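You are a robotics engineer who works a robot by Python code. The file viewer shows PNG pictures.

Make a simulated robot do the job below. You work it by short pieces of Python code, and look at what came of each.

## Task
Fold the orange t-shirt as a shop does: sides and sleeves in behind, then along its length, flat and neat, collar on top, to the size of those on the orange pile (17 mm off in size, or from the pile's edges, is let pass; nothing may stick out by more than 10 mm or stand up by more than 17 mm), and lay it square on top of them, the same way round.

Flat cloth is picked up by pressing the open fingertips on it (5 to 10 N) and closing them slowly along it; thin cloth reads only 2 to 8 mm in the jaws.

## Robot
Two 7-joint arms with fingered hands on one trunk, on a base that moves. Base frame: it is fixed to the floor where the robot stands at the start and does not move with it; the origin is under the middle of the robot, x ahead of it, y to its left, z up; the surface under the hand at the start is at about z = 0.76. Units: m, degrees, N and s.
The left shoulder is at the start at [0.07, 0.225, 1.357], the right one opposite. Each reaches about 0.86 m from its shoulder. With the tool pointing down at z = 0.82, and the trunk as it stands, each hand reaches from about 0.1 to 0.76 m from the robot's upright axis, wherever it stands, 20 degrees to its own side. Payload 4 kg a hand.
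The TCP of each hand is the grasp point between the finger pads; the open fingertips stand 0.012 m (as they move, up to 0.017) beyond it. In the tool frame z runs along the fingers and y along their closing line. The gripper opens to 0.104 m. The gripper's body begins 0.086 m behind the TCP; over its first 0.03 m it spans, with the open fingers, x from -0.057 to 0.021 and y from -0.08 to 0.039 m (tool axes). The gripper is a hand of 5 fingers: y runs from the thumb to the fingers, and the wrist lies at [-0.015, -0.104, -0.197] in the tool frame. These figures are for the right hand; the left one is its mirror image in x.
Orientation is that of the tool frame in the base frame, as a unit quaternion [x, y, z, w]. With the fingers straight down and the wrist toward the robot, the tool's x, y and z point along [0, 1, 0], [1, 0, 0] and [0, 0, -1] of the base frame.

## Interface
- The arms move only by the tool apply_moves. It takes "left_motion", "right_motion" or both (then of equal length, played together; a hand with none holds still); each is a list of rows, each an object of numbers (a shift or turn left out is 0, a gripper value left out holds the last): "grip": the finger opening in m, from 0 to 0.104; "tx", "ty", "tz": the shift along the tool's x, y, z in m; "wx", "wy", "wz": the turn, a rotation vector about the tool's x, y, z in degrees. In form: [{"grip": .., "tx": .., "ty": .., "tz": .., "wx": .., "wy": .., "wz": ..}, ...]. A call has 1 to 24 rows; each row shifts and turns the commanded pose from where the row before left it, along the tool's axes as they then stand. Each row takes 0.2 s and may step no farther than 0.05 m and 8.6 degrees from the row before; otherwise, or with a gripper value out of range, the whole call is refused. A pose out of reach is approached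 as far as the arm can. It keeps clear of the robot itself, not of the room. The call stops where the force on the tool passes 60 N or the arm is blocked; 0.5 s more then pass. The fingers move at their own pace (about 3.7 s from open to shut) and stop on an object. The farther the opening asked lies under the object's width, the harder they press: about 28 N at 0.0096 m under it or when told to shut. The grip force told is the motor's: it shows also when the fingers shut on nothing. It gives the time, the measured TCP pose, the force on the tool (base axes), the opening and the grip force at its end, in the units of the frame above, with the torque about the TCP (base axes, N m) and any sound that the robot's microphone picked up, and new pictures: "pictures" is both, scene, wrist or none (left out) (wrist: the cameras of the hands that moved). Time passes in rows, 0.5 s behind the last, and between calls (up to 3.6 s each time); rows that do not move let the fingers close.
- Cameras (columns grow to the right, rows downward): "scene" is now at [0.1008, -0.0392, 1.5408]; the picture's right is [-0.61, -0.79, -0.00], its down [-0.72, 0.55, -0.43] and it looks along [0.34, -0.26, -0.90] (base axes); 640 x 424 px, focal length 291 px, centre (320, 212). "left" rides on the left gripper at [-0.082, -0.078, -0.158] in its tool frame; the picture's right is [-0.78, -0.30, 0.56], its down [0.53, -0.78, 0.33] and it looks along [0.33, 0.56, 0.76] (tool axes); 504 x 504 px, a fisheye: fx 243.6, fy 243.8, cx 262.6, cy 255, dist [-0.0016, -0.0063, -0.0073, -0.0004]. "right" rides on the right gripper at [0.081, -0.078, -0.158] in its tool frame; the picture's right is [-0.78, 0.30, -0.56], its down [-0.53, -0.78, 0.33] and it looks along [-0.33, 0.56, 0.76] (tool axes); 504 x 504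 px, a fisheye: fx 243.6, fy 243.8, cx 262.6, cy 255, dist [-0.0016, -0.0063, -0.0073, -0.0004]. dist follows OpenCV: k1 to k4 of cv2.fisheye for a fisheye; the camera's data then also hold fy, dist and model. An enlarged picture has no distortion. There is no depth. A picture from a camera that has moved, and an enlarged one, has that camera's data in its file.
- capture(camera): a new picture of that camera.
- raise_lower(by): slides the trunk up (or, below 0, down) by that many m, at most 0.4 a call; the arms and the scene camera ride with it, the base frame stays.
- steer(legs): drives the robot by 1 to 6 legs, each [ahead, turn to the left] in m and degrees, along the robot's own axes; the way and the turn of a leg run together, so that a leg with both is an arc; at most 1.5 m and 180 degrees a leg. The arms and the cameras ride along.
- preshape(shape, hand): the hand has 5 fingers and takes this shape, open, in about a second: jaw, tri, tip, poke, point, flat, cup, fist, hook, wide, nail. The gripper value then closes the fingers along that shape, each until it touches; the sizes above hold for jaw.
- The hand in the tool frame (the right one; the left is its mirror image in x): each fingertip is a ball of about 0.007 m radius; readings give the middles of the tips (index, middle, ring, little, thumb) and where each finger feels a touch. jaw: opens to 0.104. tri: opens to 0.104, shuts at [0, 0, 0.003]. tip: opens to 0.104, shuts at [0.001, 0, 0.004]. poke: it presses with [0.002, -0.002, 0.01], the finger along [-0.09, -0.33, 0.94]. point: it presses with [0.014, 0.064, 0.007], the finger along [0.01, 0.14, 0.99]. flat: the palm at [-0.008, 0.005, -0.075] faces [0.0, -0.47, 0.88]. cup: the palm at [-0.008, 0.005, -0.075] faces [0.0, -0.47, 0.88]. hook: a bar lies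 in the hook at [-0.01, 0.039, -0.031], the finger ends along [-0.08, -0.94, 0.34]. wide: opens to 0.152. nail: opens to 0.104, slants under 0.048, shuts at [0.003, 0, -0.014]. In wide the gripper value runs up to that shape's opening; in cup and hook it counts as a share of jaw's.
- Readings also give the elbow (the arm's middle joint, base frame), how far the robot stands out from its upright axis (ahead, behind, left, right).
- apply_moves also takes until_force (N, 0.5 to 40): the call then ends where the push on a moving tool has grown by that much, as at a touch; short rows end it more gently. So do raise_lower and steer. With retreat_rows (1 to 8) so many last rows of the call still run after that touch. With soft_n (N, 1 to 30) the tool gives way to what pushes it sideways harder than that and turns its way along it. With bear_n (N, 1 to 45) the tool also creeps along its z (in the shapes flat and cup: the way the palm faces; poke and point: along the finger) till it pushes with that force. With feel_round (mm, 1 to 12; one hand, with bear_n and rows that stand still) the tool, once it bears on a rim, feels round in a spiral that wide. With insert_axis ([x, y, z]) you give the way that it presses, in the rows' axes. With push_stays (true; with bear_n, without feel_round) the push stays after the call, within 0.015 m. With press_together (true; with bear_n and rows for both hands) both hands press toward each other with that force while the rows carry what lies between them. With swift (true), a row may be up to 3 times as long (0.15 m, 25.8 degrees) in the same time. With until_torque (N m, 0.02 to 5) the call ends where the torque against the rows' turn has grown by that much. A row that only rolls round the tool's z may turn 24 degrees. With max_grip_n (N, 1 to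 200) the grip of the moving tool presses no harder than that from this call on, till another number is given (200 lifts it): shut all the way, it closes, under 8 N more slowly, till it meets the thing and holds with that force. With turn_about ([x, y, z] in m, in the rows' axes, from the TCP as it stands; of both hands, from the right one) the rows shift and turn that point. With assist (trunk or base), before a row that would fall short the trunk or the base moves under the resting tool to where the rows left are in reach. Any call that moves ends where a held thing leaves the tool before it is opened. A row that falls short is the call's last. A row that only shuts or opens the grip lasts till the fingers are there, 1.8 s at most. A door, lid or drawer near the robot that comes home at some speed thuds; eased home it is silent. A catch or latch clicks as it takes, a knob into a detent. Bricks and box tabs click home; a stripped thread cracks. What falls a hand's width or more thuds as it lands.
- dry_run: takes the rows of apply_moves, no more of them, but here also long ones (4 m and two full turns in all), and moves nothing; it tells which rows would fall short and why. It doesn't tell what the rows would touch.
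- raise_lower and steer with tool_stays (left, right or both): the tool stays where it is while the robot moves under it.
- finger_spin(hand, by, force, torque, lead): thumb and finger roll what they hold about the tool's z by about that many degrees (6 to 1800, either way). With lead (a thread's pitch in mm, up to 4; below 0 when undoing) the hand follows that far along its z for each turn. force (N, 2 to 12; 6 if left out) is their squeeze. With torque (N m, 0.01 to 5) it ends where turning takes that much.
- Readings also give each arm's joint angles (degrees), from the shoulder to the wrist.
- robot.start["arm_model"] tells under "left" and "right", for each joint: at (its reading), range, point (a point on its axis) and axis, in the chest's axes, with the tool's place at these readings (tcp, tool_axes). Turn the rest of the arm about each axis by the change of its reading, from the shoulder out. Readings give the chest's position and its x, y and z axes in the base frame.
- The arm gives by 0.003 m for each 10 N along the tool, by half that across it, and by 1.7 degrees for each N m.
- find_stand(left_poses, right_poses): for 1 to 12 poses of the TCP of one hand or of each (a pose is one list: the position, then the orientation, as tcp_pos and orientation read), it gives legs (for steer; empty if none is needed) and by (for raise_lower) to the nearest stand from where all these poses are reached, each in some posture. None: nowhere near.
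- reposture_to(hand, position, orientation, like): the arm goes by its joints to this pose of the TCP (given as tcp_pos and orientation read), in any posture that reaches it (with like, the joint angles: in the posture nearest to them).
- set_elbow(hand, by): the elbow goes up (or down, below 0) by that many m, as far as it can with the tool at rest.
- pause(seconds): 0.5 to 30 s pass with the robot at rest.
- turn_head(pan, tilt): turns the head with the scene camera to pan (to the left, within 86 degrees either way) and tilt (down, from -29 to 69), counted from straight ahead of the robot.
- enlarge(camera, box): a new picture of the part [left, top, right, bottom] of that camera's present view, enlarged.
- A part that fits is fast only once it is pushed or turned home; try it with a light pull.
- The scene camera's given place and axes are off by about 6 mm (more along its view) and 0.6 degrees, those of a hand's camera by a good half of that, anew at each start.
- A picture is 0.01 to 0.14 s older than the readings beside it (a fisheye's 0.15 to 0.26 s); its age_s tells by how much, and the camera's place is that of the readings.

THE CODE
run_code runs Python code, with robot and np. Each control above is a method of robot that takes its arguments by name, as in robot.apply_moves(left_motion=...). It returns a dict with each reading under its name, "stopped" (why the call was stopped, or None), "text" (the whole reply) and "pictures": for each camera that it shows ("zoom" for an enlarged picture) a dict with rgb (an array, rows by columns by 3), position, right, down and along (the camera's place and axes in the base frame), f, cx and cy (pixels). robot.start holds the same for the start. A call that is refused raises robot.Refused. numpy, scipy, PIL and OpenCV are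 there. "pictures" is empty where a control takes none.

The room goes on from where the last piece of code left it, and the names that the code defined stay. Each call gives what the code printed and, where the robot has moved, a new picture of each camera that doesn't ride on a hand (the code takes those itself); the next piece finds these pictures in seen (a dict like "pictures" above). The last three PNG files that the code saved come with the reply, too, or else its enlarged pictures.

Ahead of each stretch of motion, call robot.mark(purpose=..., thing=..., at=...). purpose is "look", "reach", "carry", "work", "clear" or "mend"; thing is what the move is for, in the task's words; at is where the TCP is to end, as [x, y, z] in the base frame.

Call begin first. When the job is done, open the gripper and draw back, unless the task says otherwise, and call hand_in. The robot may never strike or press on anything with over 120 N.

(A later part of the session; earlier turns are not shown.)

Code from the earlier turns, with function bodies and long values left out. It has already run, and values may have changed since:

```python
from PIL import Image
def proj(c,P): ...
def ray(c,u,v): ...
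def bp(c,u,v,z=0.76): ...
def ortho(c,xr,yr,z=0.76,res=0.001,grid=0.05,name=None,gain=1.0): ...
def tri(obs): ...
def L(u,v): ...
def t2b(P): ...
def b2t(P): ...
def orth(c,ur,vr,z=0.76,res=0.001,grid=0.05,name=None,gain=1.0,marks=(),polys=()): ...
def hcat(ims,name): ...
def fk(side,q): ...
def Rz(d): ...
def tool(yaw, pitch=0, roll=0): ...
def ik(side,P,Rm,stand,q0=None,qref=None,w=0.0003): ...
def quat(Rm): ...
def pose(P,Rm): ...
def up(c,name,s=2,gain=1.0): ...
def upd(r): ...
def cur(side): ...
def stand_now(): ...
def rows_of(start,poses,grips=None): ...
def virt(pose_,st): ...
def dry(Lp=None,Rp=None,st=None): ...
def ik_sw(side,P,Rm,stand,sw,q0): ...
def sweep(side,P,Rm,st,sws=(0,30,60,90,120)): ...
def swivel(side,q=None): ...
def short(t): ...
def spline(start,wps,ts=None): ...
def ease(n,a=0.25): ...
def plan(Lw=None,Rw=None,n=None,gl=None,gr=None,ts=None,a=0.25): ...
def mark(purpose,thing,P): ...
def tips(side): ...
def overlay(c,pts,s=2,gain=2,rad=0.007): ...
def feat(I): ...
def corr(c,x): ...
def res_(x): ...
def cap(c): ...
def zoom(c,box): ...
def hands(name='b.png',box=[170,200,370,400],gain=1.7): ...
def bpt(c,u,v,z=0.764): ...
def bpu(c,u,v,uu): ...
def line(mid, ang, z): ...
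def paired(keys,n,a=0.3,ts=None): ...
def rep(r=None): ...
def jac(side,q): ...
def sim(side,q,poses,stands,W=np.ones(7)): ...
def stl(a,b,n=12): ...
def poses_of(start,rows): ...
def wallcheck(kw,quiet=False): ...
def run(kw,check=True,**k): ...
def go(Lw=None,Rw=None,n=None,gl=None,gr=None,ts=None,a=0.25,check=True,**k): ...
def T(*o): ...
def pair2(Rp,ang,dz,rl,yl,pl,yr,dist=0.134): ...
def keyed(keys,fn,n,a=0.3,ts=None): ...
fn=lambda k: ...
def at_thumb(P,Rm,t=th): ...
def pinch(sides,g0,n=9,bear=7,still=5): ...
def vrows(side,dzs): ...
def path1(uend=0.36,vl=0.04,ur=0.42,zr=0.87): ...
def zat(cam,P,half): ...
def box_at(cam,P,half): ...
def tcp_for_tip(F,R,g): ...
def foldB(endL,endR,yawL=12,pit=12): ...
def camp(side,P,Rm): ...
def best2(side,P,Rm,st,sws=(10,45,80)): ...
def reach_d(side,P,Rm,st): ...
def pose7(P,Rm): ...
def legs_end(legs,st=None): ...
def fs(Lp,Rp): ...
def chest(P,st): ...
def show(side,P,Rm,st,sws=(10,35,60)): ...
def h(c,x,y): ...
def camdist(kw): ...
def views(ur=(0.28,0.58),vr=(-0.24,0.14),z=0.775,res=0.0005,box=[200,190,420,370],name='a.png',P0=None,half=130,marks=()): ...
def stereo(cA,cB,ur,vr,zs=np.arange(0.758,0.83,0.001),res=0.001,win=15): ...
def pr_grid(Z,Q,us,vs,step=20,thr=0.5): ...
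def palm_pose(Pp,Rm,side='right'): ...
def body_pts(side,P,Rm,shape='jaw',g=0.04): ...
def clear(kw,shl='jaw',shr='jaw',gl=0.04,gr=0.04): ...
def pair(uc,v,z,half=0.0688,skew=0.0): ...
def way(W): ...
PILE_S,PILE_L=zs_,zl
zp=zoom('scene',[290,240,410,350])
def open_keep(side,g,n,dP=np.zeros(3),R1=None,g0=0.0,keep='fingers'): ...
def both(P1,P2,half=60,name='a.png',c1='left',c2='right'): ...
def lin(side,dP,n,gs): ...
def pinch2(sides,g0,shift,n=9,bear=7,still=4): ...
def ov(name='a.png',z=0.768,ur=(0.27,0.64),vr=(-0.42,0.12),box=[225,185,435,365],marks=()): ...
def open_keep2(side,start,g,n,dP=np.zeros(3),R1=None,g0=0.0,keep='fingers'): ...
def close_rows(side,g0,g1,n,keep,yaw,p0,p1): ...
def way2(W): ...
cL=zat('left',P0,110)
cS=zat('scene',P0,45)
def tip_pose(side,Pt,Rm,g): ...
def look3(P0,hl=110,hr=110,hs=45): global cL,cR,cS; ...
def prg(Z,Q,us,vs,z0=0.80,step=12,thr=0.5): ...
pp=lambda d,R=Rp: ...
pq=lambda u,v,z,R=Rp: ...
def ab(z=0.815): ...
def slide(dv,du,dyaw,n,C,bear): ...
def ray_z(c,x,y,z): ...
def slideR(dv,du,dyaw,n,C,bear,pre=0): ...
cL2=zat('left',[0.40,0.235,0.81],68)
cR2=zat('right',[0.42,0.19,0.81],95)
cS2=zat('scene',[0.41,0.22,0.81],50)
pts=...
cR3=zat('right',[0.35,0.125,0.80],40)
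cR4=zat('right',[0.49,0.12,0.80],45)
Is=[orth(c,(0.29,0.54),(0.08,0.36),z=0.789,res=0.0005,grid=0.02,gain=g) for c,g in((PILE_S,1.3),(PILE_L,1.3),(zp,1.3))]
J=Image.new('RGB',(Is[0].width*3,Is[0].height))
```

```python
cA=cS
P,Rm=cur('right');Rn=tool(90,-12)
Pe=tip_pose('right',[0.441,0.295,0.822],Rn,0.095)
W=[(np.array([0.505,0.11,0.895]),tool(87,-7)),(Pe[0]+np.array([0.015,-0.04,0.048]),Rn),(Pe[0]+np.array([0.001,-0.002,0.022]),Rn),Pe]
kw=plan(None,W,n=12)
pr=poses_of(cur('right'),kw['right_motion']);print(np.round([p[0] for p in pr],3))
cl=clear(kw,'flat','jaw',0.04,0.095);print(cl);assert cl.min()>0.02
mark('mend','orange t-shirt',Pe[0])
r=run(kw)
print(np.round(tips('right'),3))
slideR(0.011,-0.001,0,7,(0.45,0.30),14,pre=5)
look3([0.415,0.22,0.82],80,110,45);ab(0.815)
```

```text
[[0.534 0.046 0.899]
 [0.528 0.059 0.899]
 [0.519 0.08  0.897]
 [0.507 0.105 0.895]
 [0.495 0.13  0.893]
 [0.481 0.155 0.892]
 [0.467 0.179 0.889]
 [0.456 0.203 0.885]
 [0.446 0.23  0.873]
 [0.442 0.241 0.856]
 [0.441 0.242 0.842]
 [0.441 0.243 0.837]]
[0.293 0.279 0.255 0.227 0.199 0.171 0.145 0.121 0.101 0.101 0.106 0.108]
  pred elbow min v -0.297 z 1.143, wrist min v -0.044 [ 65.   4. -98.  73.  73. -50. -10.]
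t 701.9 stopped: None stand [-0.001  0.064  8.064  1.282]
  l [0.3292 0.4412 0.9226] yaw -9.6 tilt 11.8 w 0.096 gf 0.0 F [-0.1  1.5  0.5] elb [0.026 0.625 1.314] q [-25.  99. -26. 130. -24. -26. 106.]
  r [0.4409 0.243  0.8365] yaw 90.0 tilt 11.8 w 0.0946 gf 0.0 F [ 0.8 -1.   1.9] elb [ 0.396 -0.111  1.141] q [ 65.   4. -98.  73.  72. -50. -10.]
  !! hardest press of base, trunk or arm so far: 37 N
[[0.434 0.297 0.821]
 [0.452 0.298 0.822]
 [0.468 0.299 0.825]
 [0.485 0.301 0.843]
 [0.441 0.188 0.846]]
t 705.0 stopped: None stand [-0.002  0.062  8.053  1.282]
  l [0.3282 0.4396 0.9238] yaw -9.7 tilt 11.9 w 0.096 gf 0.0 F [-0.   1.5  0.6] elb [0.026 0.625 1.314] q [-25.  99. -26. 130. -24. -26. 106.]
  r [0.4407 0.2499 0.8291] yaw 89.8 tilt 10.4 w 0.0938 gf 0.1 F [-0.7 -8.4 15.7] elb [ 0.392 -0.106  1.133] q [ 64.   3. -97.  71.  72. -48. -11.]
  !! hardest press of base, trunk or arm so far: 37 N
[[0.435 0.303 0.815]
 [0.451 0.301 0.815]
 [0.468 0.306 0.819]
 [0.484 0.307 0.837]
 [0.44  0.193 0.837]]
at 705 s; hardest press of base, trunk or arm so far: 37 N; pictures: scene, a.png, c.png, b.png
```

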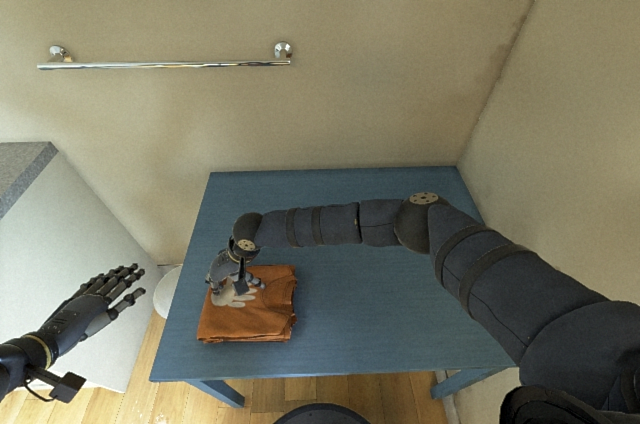

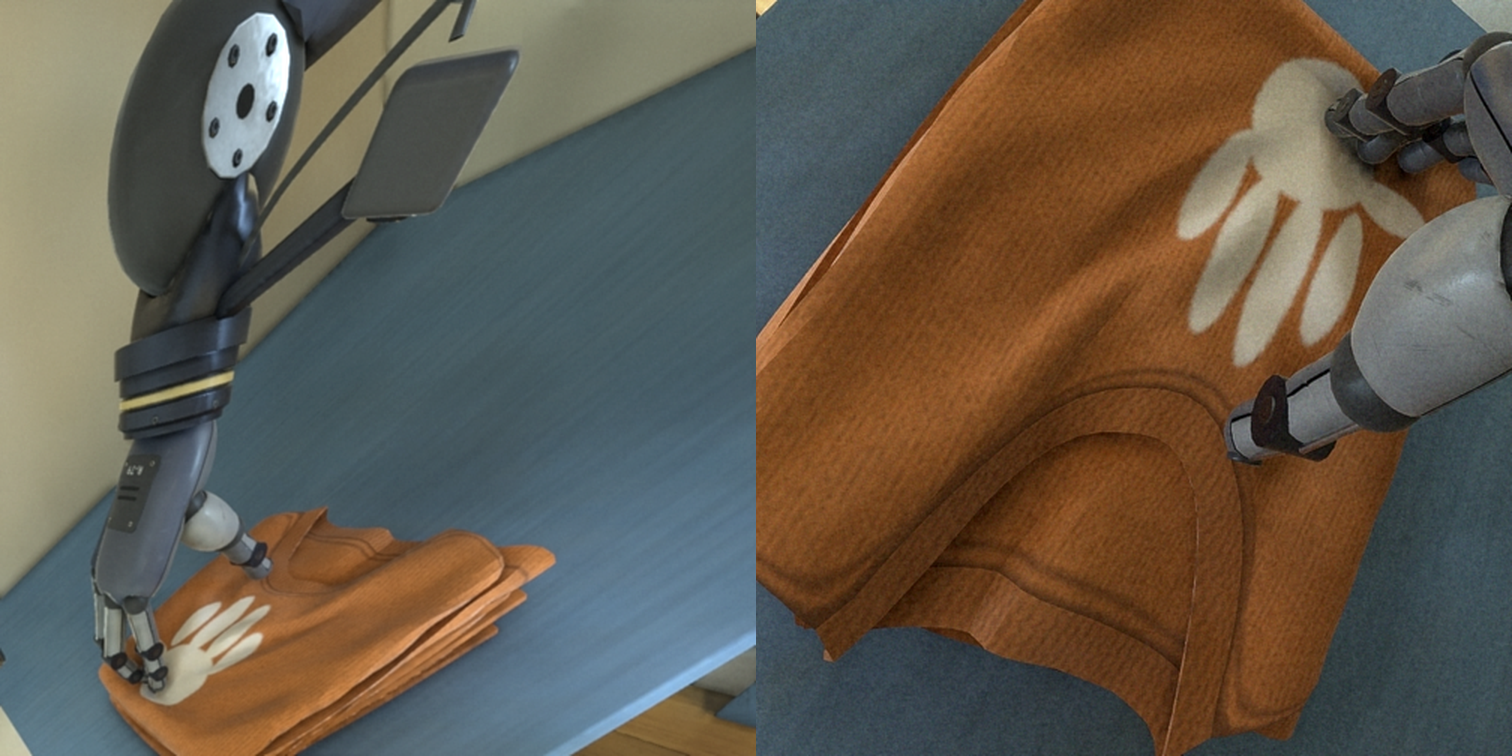

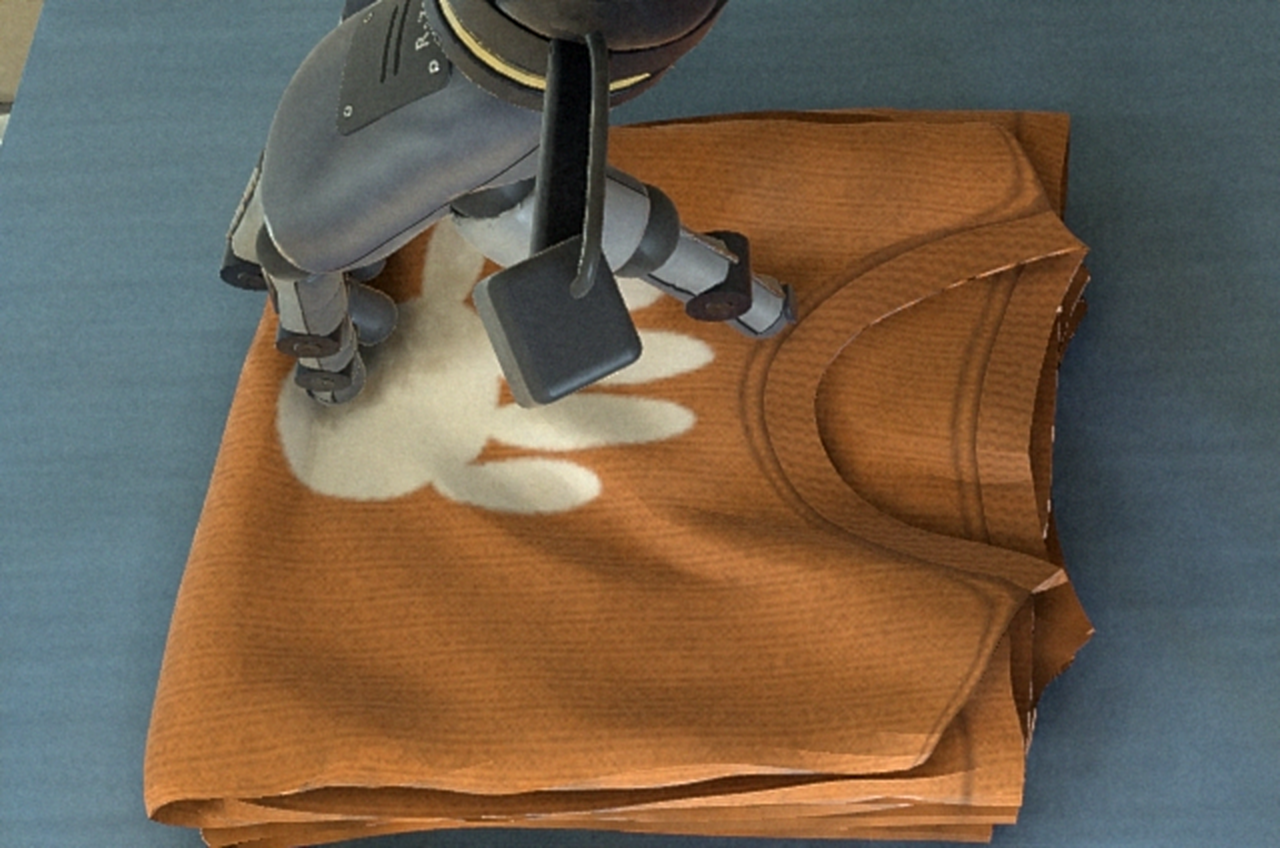

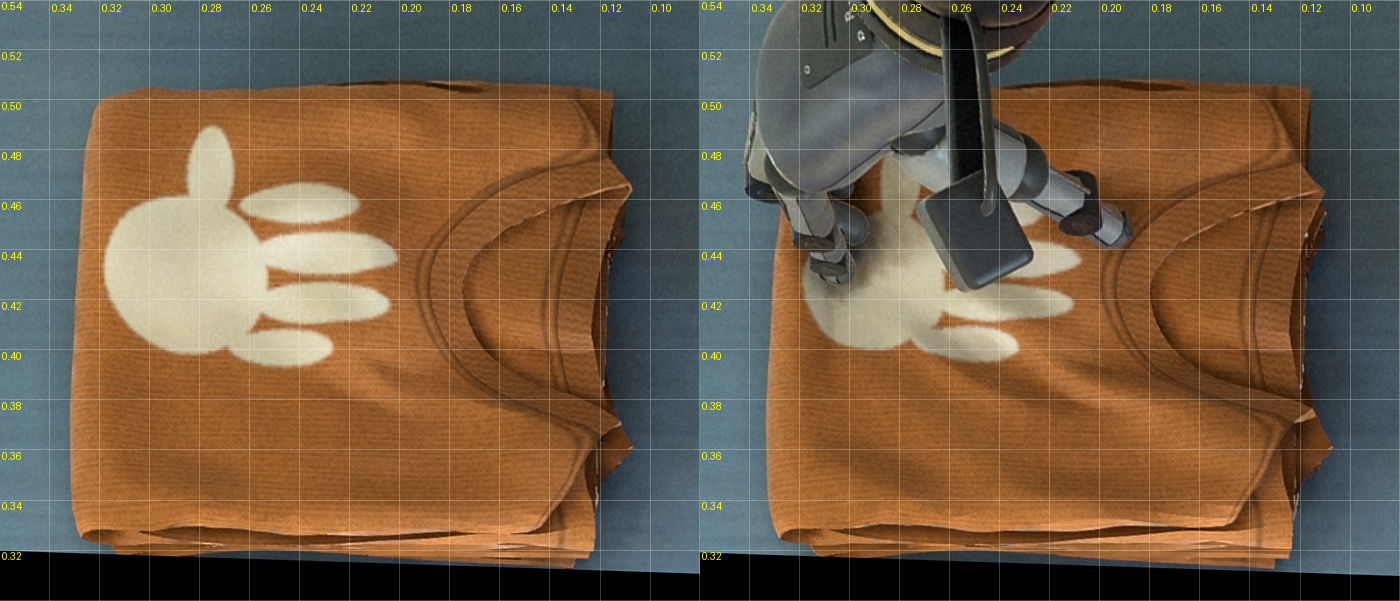

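```python
cA=cS
slideR(0.008,-0.001,0,6,(0.45,0.305),15)
look3([0.415,0.22,0.82],80,110,45);ab(0.815)
```

```text
t 707.6 stopped: None stand [-0.003  0.061  8.059  1.282]
  l [0.328  0.4394 0.924 ] yaw -9.6 tilt 11.9 w 0.096 gf 0.1 F [-0.   1.6  0.6] elb [0.026 0.625 1.314] q [-25.  99. -26. 130. -24. -26. 106.]
  r [0.4403 0.2571 0.8287] yaw 89.7 tilt 10.1 w 0.093 gf 0.0 F [ 0.3 -9.3 17.2] elb [ 0.39  -0.099  1.132] q [ 63.   2. -97.  70.  71. -48. -11.]
  !! hardest press of base, trunk or arm so far: 37 N
[[0.435 0.311 0.815]
 [0.452 0.311 0.814]
 [0.469 0.314 0.819]
 [0.484 0.314 0.837]
 [0.44  0.202 0.837]]
at 708 s; hardest press of base, trunk or arm so far: 37 N; pictures: scene, a.png, c.png, b.png
```

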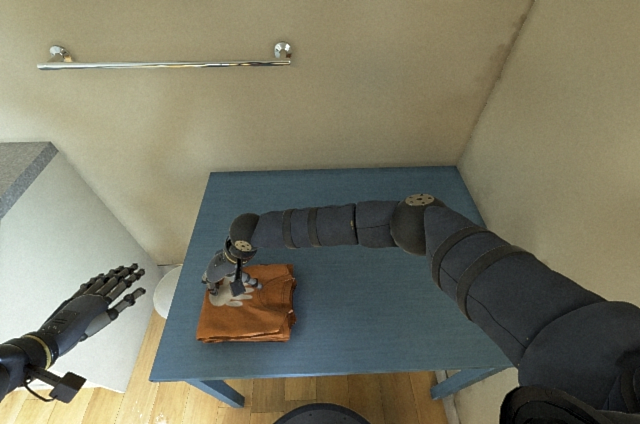

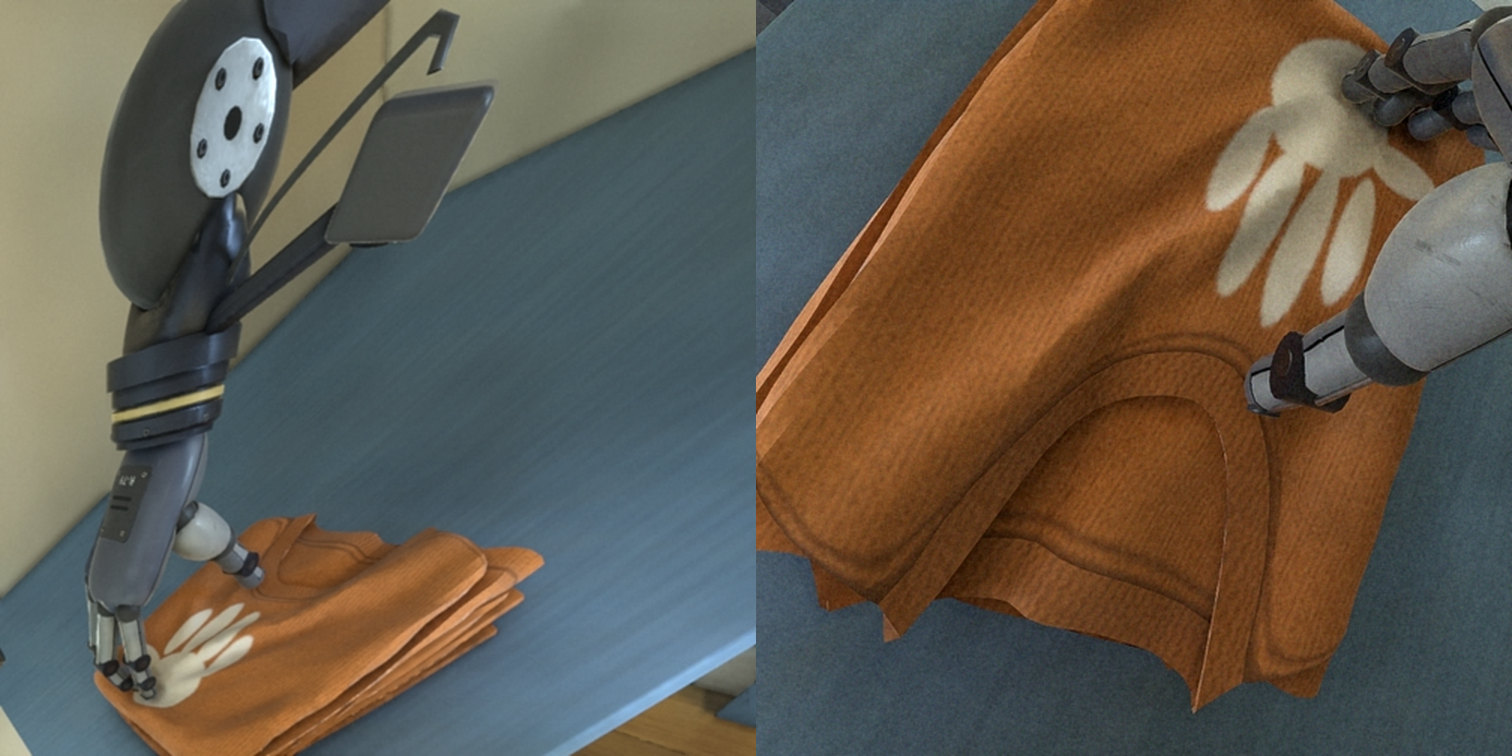

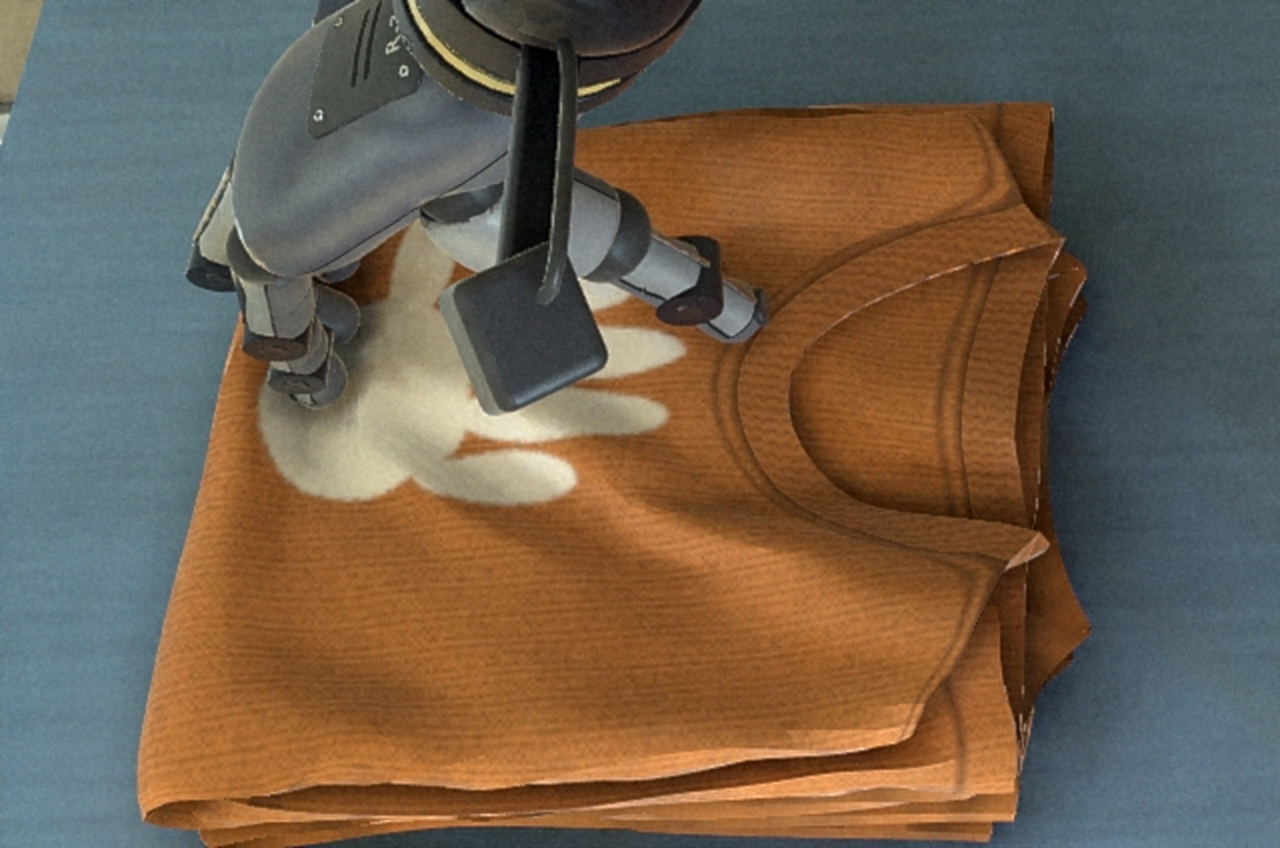

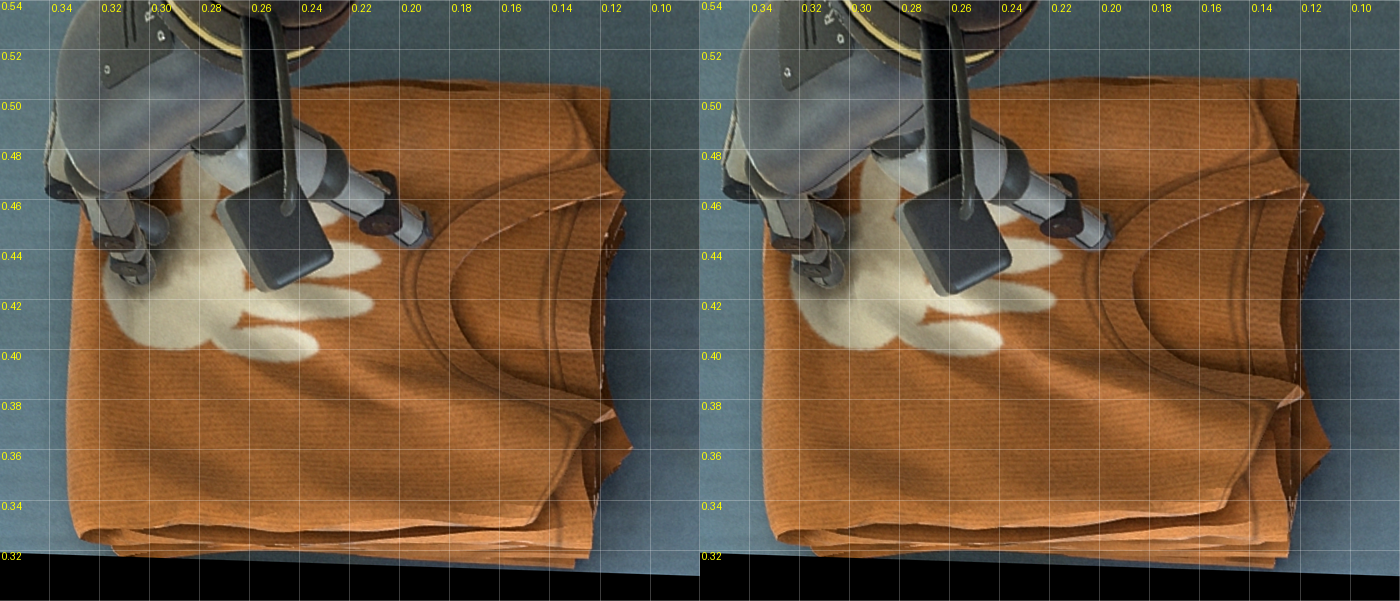

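```python
cA=cS
slideR(0.008,-0.002,0,6,(0.45,0.312),15)
look3([0.415,0.22,0.82],80,110,45);ab(0.815)
```

```text
t 709.3 stopped: None stand [-0.003  0.061  8.059  1.282]
  l [0.328  0.4393 0.9241] yaw -9.6 tilt 11.9 w 0.096 gf 0.1 F [-0.2  1.4  0.3] elb [0.026 0.625 1.314] q [-25.  99. -26. 130. -24. -26. 106.]
  r [0.4383 0.2655 0.8292] yaw 89.6 tilt 10.3 w 0.0941 gf 0.1 F [ 1.8 -7.9 16.8] elb [ 0.388 -0.091  1.132] q [ 63.   0. -97.  69.  71. -48. -11.]
  !! hardest press of base, trunk or arm so far: 37 N
[[0.434 0.312 0.816]
 [0.45  0.321 0.815]
 [0.465 0.322 0.819]
 [0.482 0.323 0.838]
 [0.438 0.209 0.837]]
at 709 s; hardest press of base, trunk or arm so far: 37 N; pictures: scene, a.png, c.png, b.png
```

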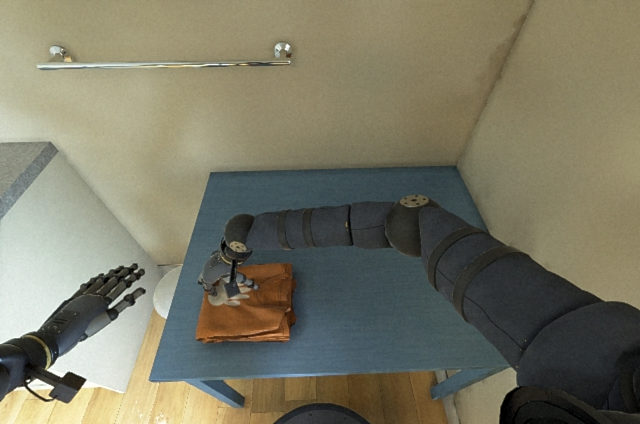

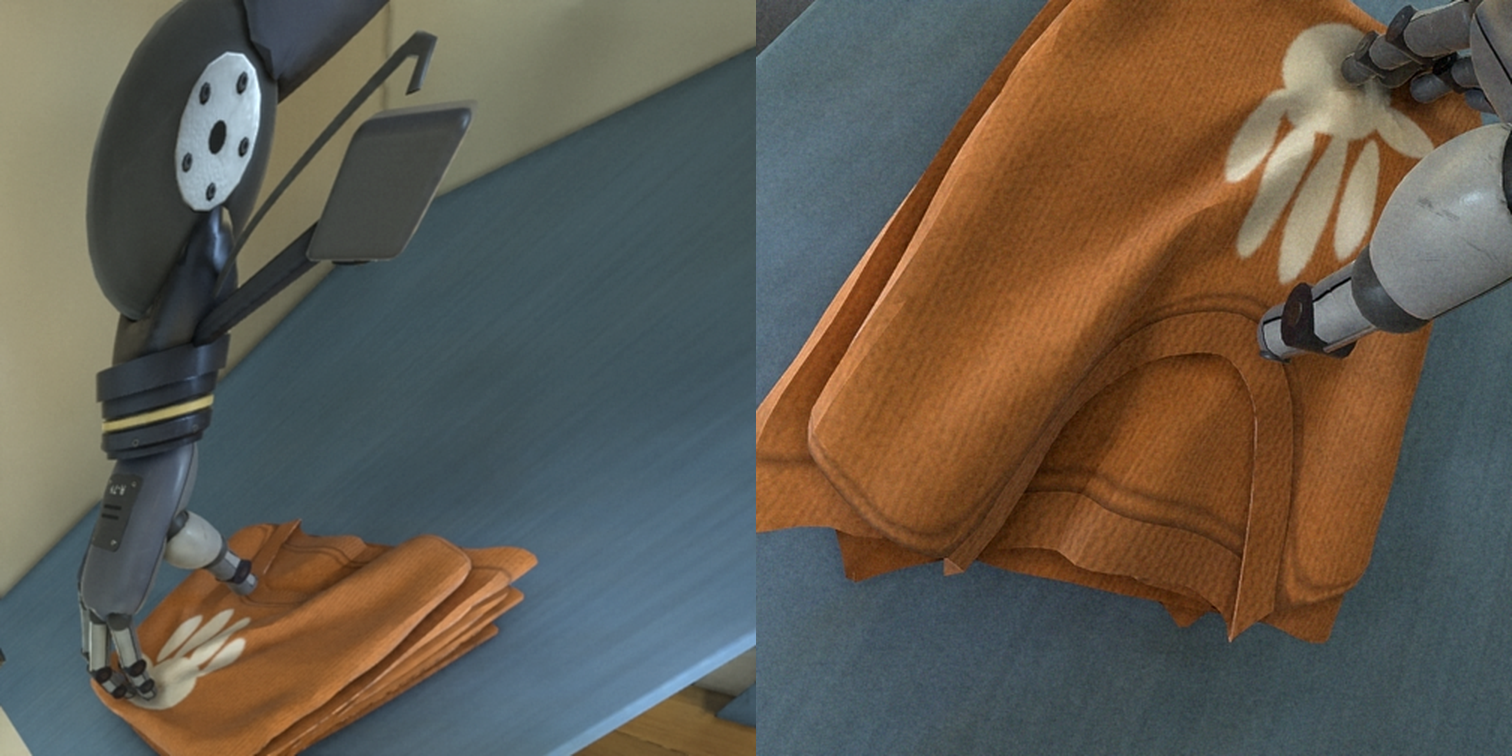

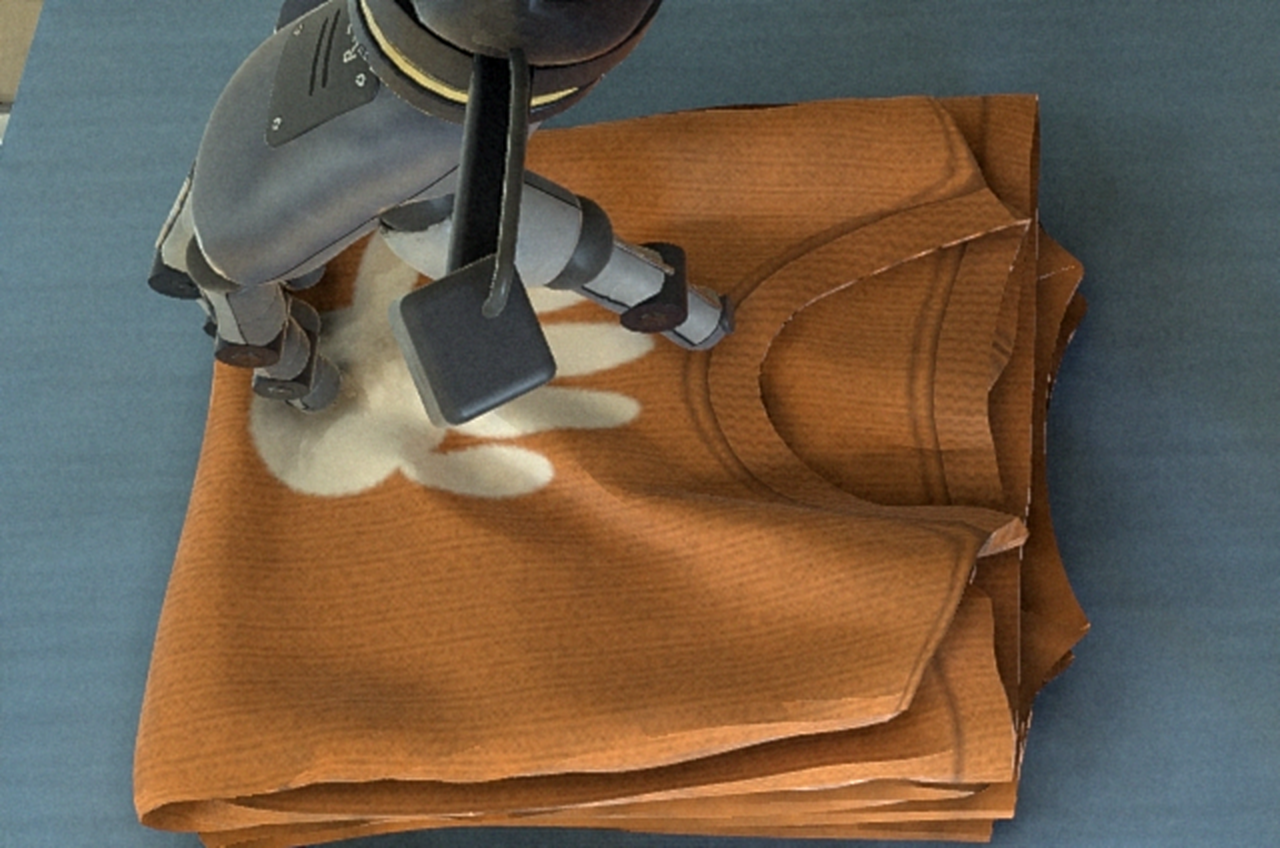

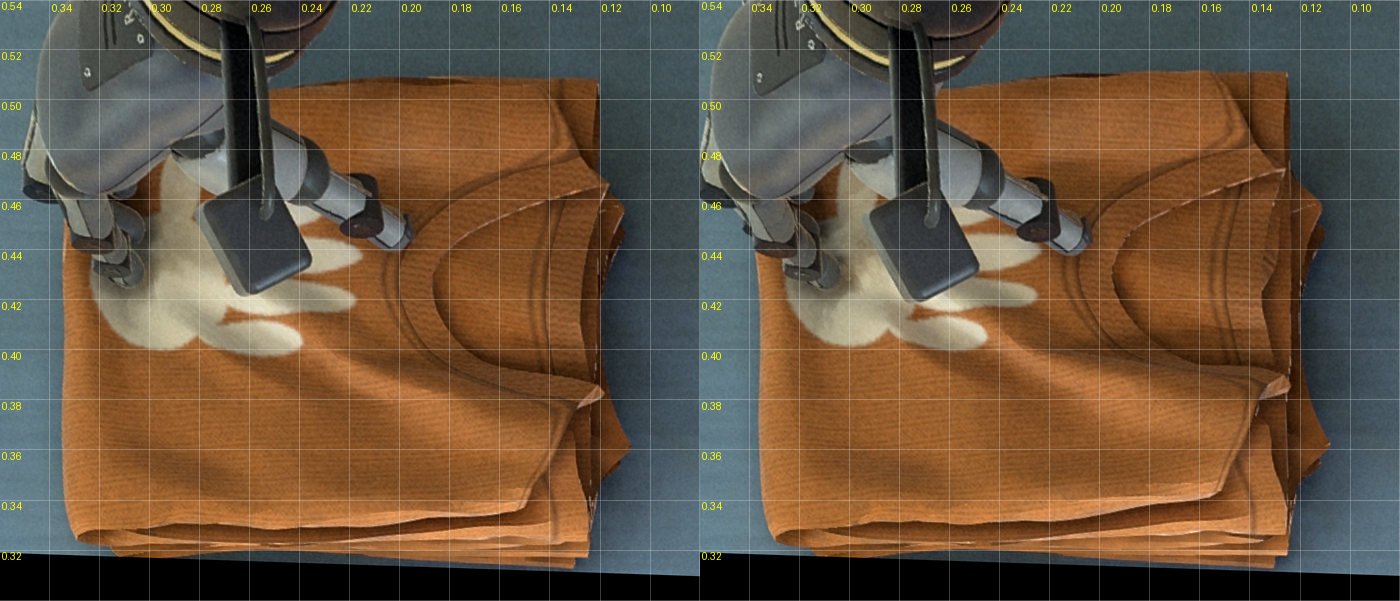

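```python
cA=cS
P,Rm=cur('right')
Rw=[(P+np.array([0.0,-0.002,0.016]),Rm),(P+np.array([0.01,-0.02,0.05]),tool(90,-11)),(np.array([0.50,0.13,0.90]),tool(87,-7)),(np.array([0.535,0.042,0.905]),tool(85,-4))]
kw=plan(None,Rw,n=12)
mark('clear','orange t-shirt',Rw[-1][0])
r=run(kw)
look3([0.415,0.22,0.82],75,95,45);ab(0.815)
cR2=zat('right',[0.42,0.19,0.81],95)
Z,Q,us,vs=stereo(cL,cR2,(0.32,0.51),(0.10,0.34),zs=np.arange(0.795,0.85,0.001));prg(Z,Q,us,vs,step=12,thr=0.6)
```

```text
pred elbow min v -0.301 z 1.135, wrist min v -0.049 [ 67.  38. -87.  88.  90. -49. -33.]
t 712.2 stopped: None stand [-0.001  0.064  8.064  1.282]
  l [0.3294 0.4409 0.923 ] yaw -9.6 tilt 11.8 w 0.096 gf 0.1 F [0.2 2.4 1.1] elb [0.026 0.625 1.314] q [-25.  99. -26. 130. -24. -26. 106.]
  r [0.5357 0.0456 0.9023] yaw 85.6 tilt 6.1 w 0.0949 gf 0.0 F [-1.1 -0.1 -0.6] elb [ 0.379 -0.292  1.178] q [ 68.  36. -88.  87.  89. -51. -32.]
  !! hardest press of base, trunk or arm so far: 37 N
   u\v 0.334 0.322 0.310 0.298 0.286 0.274 0.262 0.250 0.238 0.226 0.214 0.202 0.190 0.178 0.166 0.154 0.142 0.130 0.118 0.106
 0.504     .     .     .     .    27    27    35    15    25    23    23    22    23    23     .     .    23     .     .     .
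 0.492     .     .     .    27     .    27     .     .     .    23    25    24     .     .    17     .     .     .     .     .
 0.480     .     .    25    26    26     .    27     .     .    18    17    19    18    17    17    20     .     .     .     .
 0.468    30    22    23    24    24    25    26    27    26    19     .    19    18    17    15    15    19     .     .     .
 0.456    20    21    22    23    24    24    25    26    26    26    25    21    21    13    12     .     .     .     .     .
 0.444    21    21    22    23    24    24    24    24    25    25     .     .    18    23     .     .     .     .     .     .
 0.432    20    21    21    22    39    28     5    24    23    23    24     .    18     .    18    18     .     .     .     .
 0.420    21    21    20     .     .     .     4     .     .    23     0     1     .     .     .     .    38     .     .     .
 0.408    21    20    18    18    22    34    49     1     .    23    11     .     .     9     9     .     .     .     .     .
 0.396    20    18    17    18    22    20    18     .    38    27    28     .     .     .     9     9     9     .     .     .
 0.384    33    23     .    18     .    19    18     .     .     .     .    28    30    30     .     .     .     .     .     .
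 0.372     .     .     .     .     .    20     .     .     .     .     .    20    31    30    29    28     .     .     .     .
 0.360     .     .     .     .    20    21     .     .    49     .    21    21    20    21    25    25    25    12     .     .
 0.348     .     .     .     .     .    22    22     .     .    25    22    20    18    18    18    20     .     .     .     .
 0.336     .     .     .     .     .    19    19    20    20    18    18    18    18    18    18     .     .     .     .     .
 0.324     .     .     .     .    49    19    19    20    19    18    18    39     1     0     .     .     .     .     .    32
at 712 s; hardest press of base, trunk or arm so far: 37 N; pictures: scene, a.png, c.png, b.png
```

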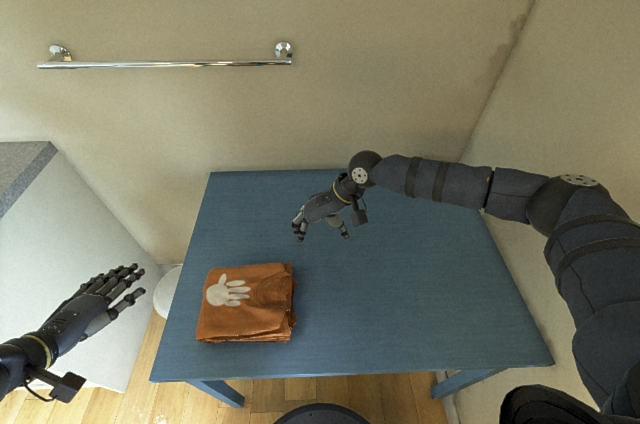

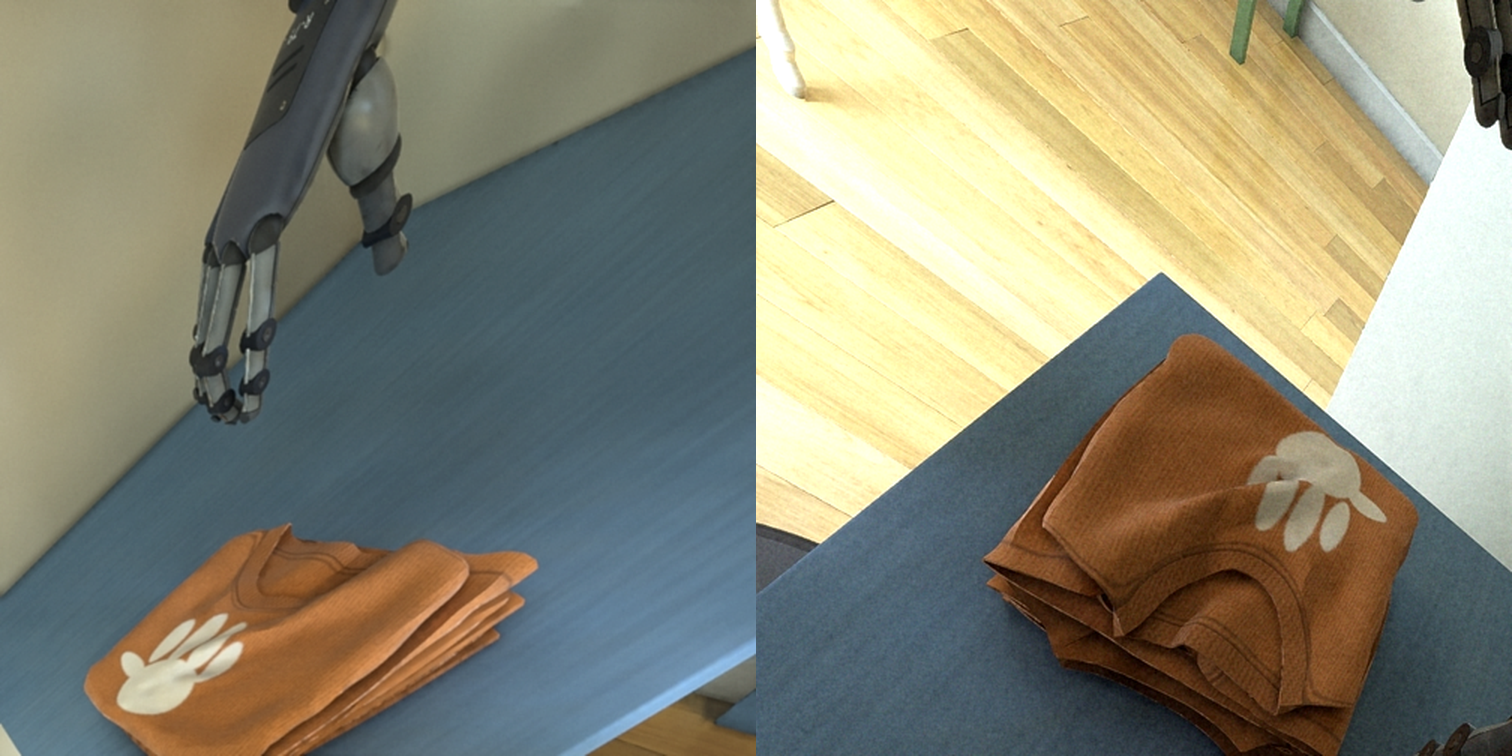

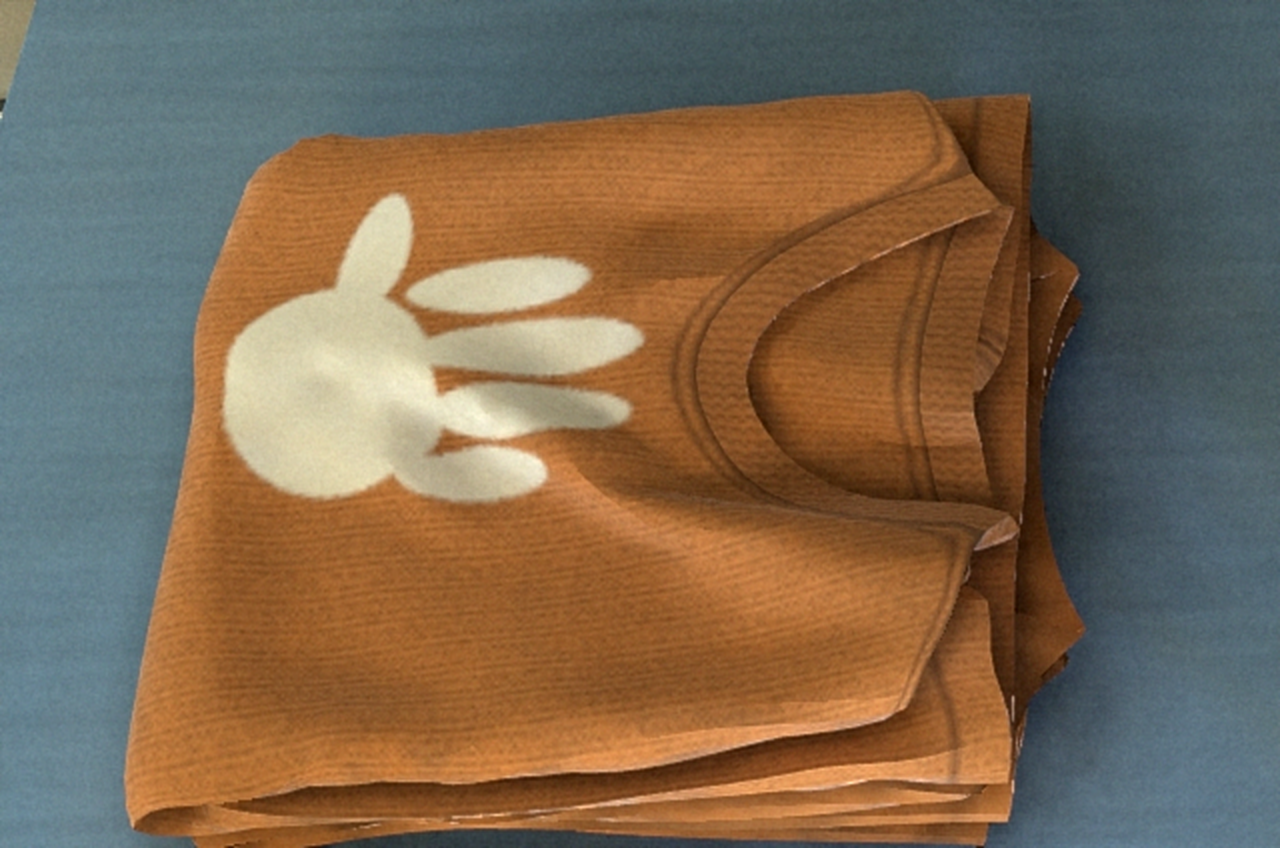

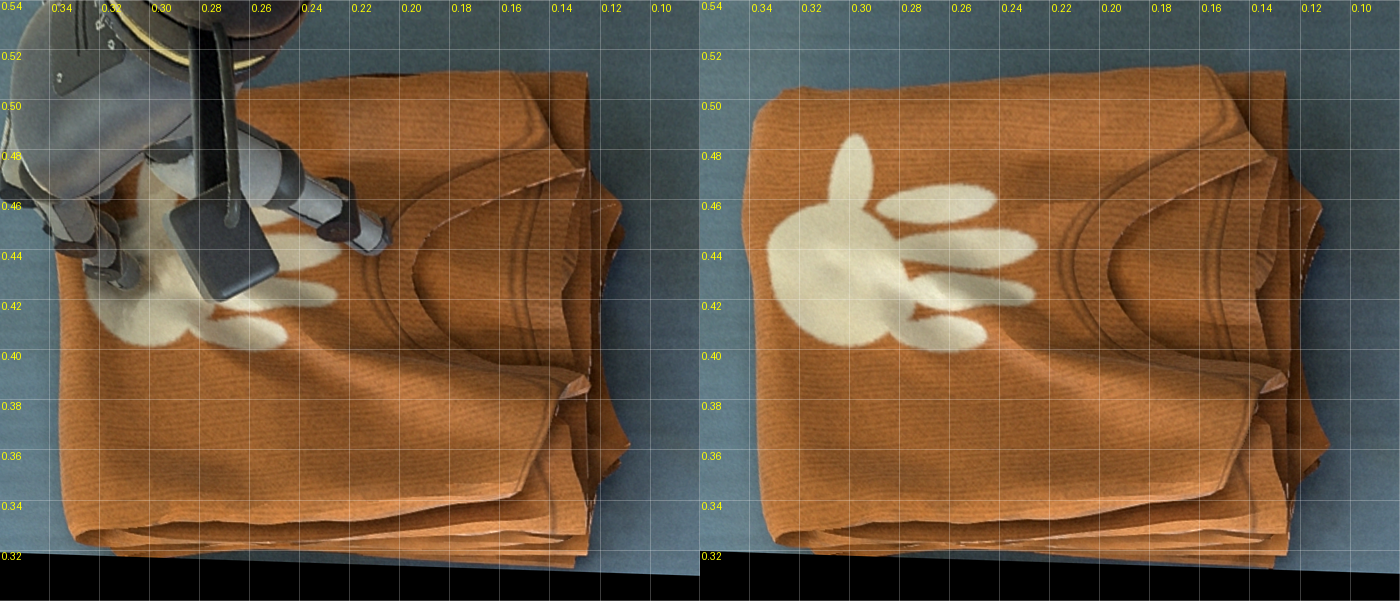

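```python
cA=cS
P,Rm=cur('right');Rn=tool(90,-13)
Pe=tip_pose('right',[0.472,0.180,0.8215],Rn,0.095)
W=[(Pe[0]+np.array([0.025,-0.032,0.052]),tool(88,-10)),(Pe[0]+np.array([0.002,-0.003,0.02]),Rn),Pe]
kw=plan(None,W,n=8)
mark('mend','orange t-shirt',Pe[0]+np.array([0,-0.02,-0.004]))
r=run(kw)
print(np.round(tips('right'),3))
slideR(-0.010,-0.001,0,6,(0.48,0.18),5,pre=3)
look3([0.415,0.2,0.82],80,130,45);ab(0.815)
cR2=zat('right',[0.45,0.14,0.815],75);up(cR2,'a.png',1.8,1.4)
```

```text
pred elbow min v -0.289 z 1.147, wrist min v -0.032 [ 65.  22. -96.  85.  75. -51. -18.]
t 714.1 stopped: None stand [-0.001  0.064  8.059  1.282]
  l [0.3293 0.4409 0.9228] yaw -9.6 tilt 11.8 w 0.096 gf 0.2 F [0.3 2.4 1. ] elb [0.026 0.625 1.314] q [-25.  99. -26. 130. -24. -26. 106.]
  r [0.4722 0.1282 0.8381] yaw 89.9 tilt 12.8 w 0.0949 gf 0.2 F [-0.1 -0.7  1.6] elb [ 0.395 -0.212  1.146] q [ 65.  22. -95.  85.  75. -51. -18.]
  !! hardest press of base, trunk or arm so far: 37 N
[[0.466 0.182 0.822]
 [0.483 0.182 0.823]
 [0.499 0.182 0.826]
 [0.516 0.186 0.844]
 [0.472 0.073 0.848]]
t 716.6 stopped: None stand [-0.001  0.064  8.064  1.282]
  l [0.3291 0.4412 0.9228] yaw -9.6 tilt 11.8 w 0.096 gf 0.1 F [0.3 2.3 1. ] elb [0.026 0.625 1.314] q [-25.  99. -26. 130. -24. -26. 106.]
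  r [0.471  0.1178 0.833 ] yaw 90.0 tilt 12.3 w 0.0949 gf 0.0 F [-0.4  2.1  3.3] elb [ 0.391 -0.222  1.144] q [ 64.  23. -95.  86.  74. -50. -19.]
  !! hardest press of base, trunk or arm so far: 37 N
[[0.465 0.168 0.817]
 [0.482 0.172 0.817]
 [0.498 0.172 0.821]
 [0.515 0.175 0.839]
 [0.471 0.062 0.843]]
at 717 s; hardest press of base, trunk or arm so far: 37 N; pictures: scene, c.png, b.png, a.png
```

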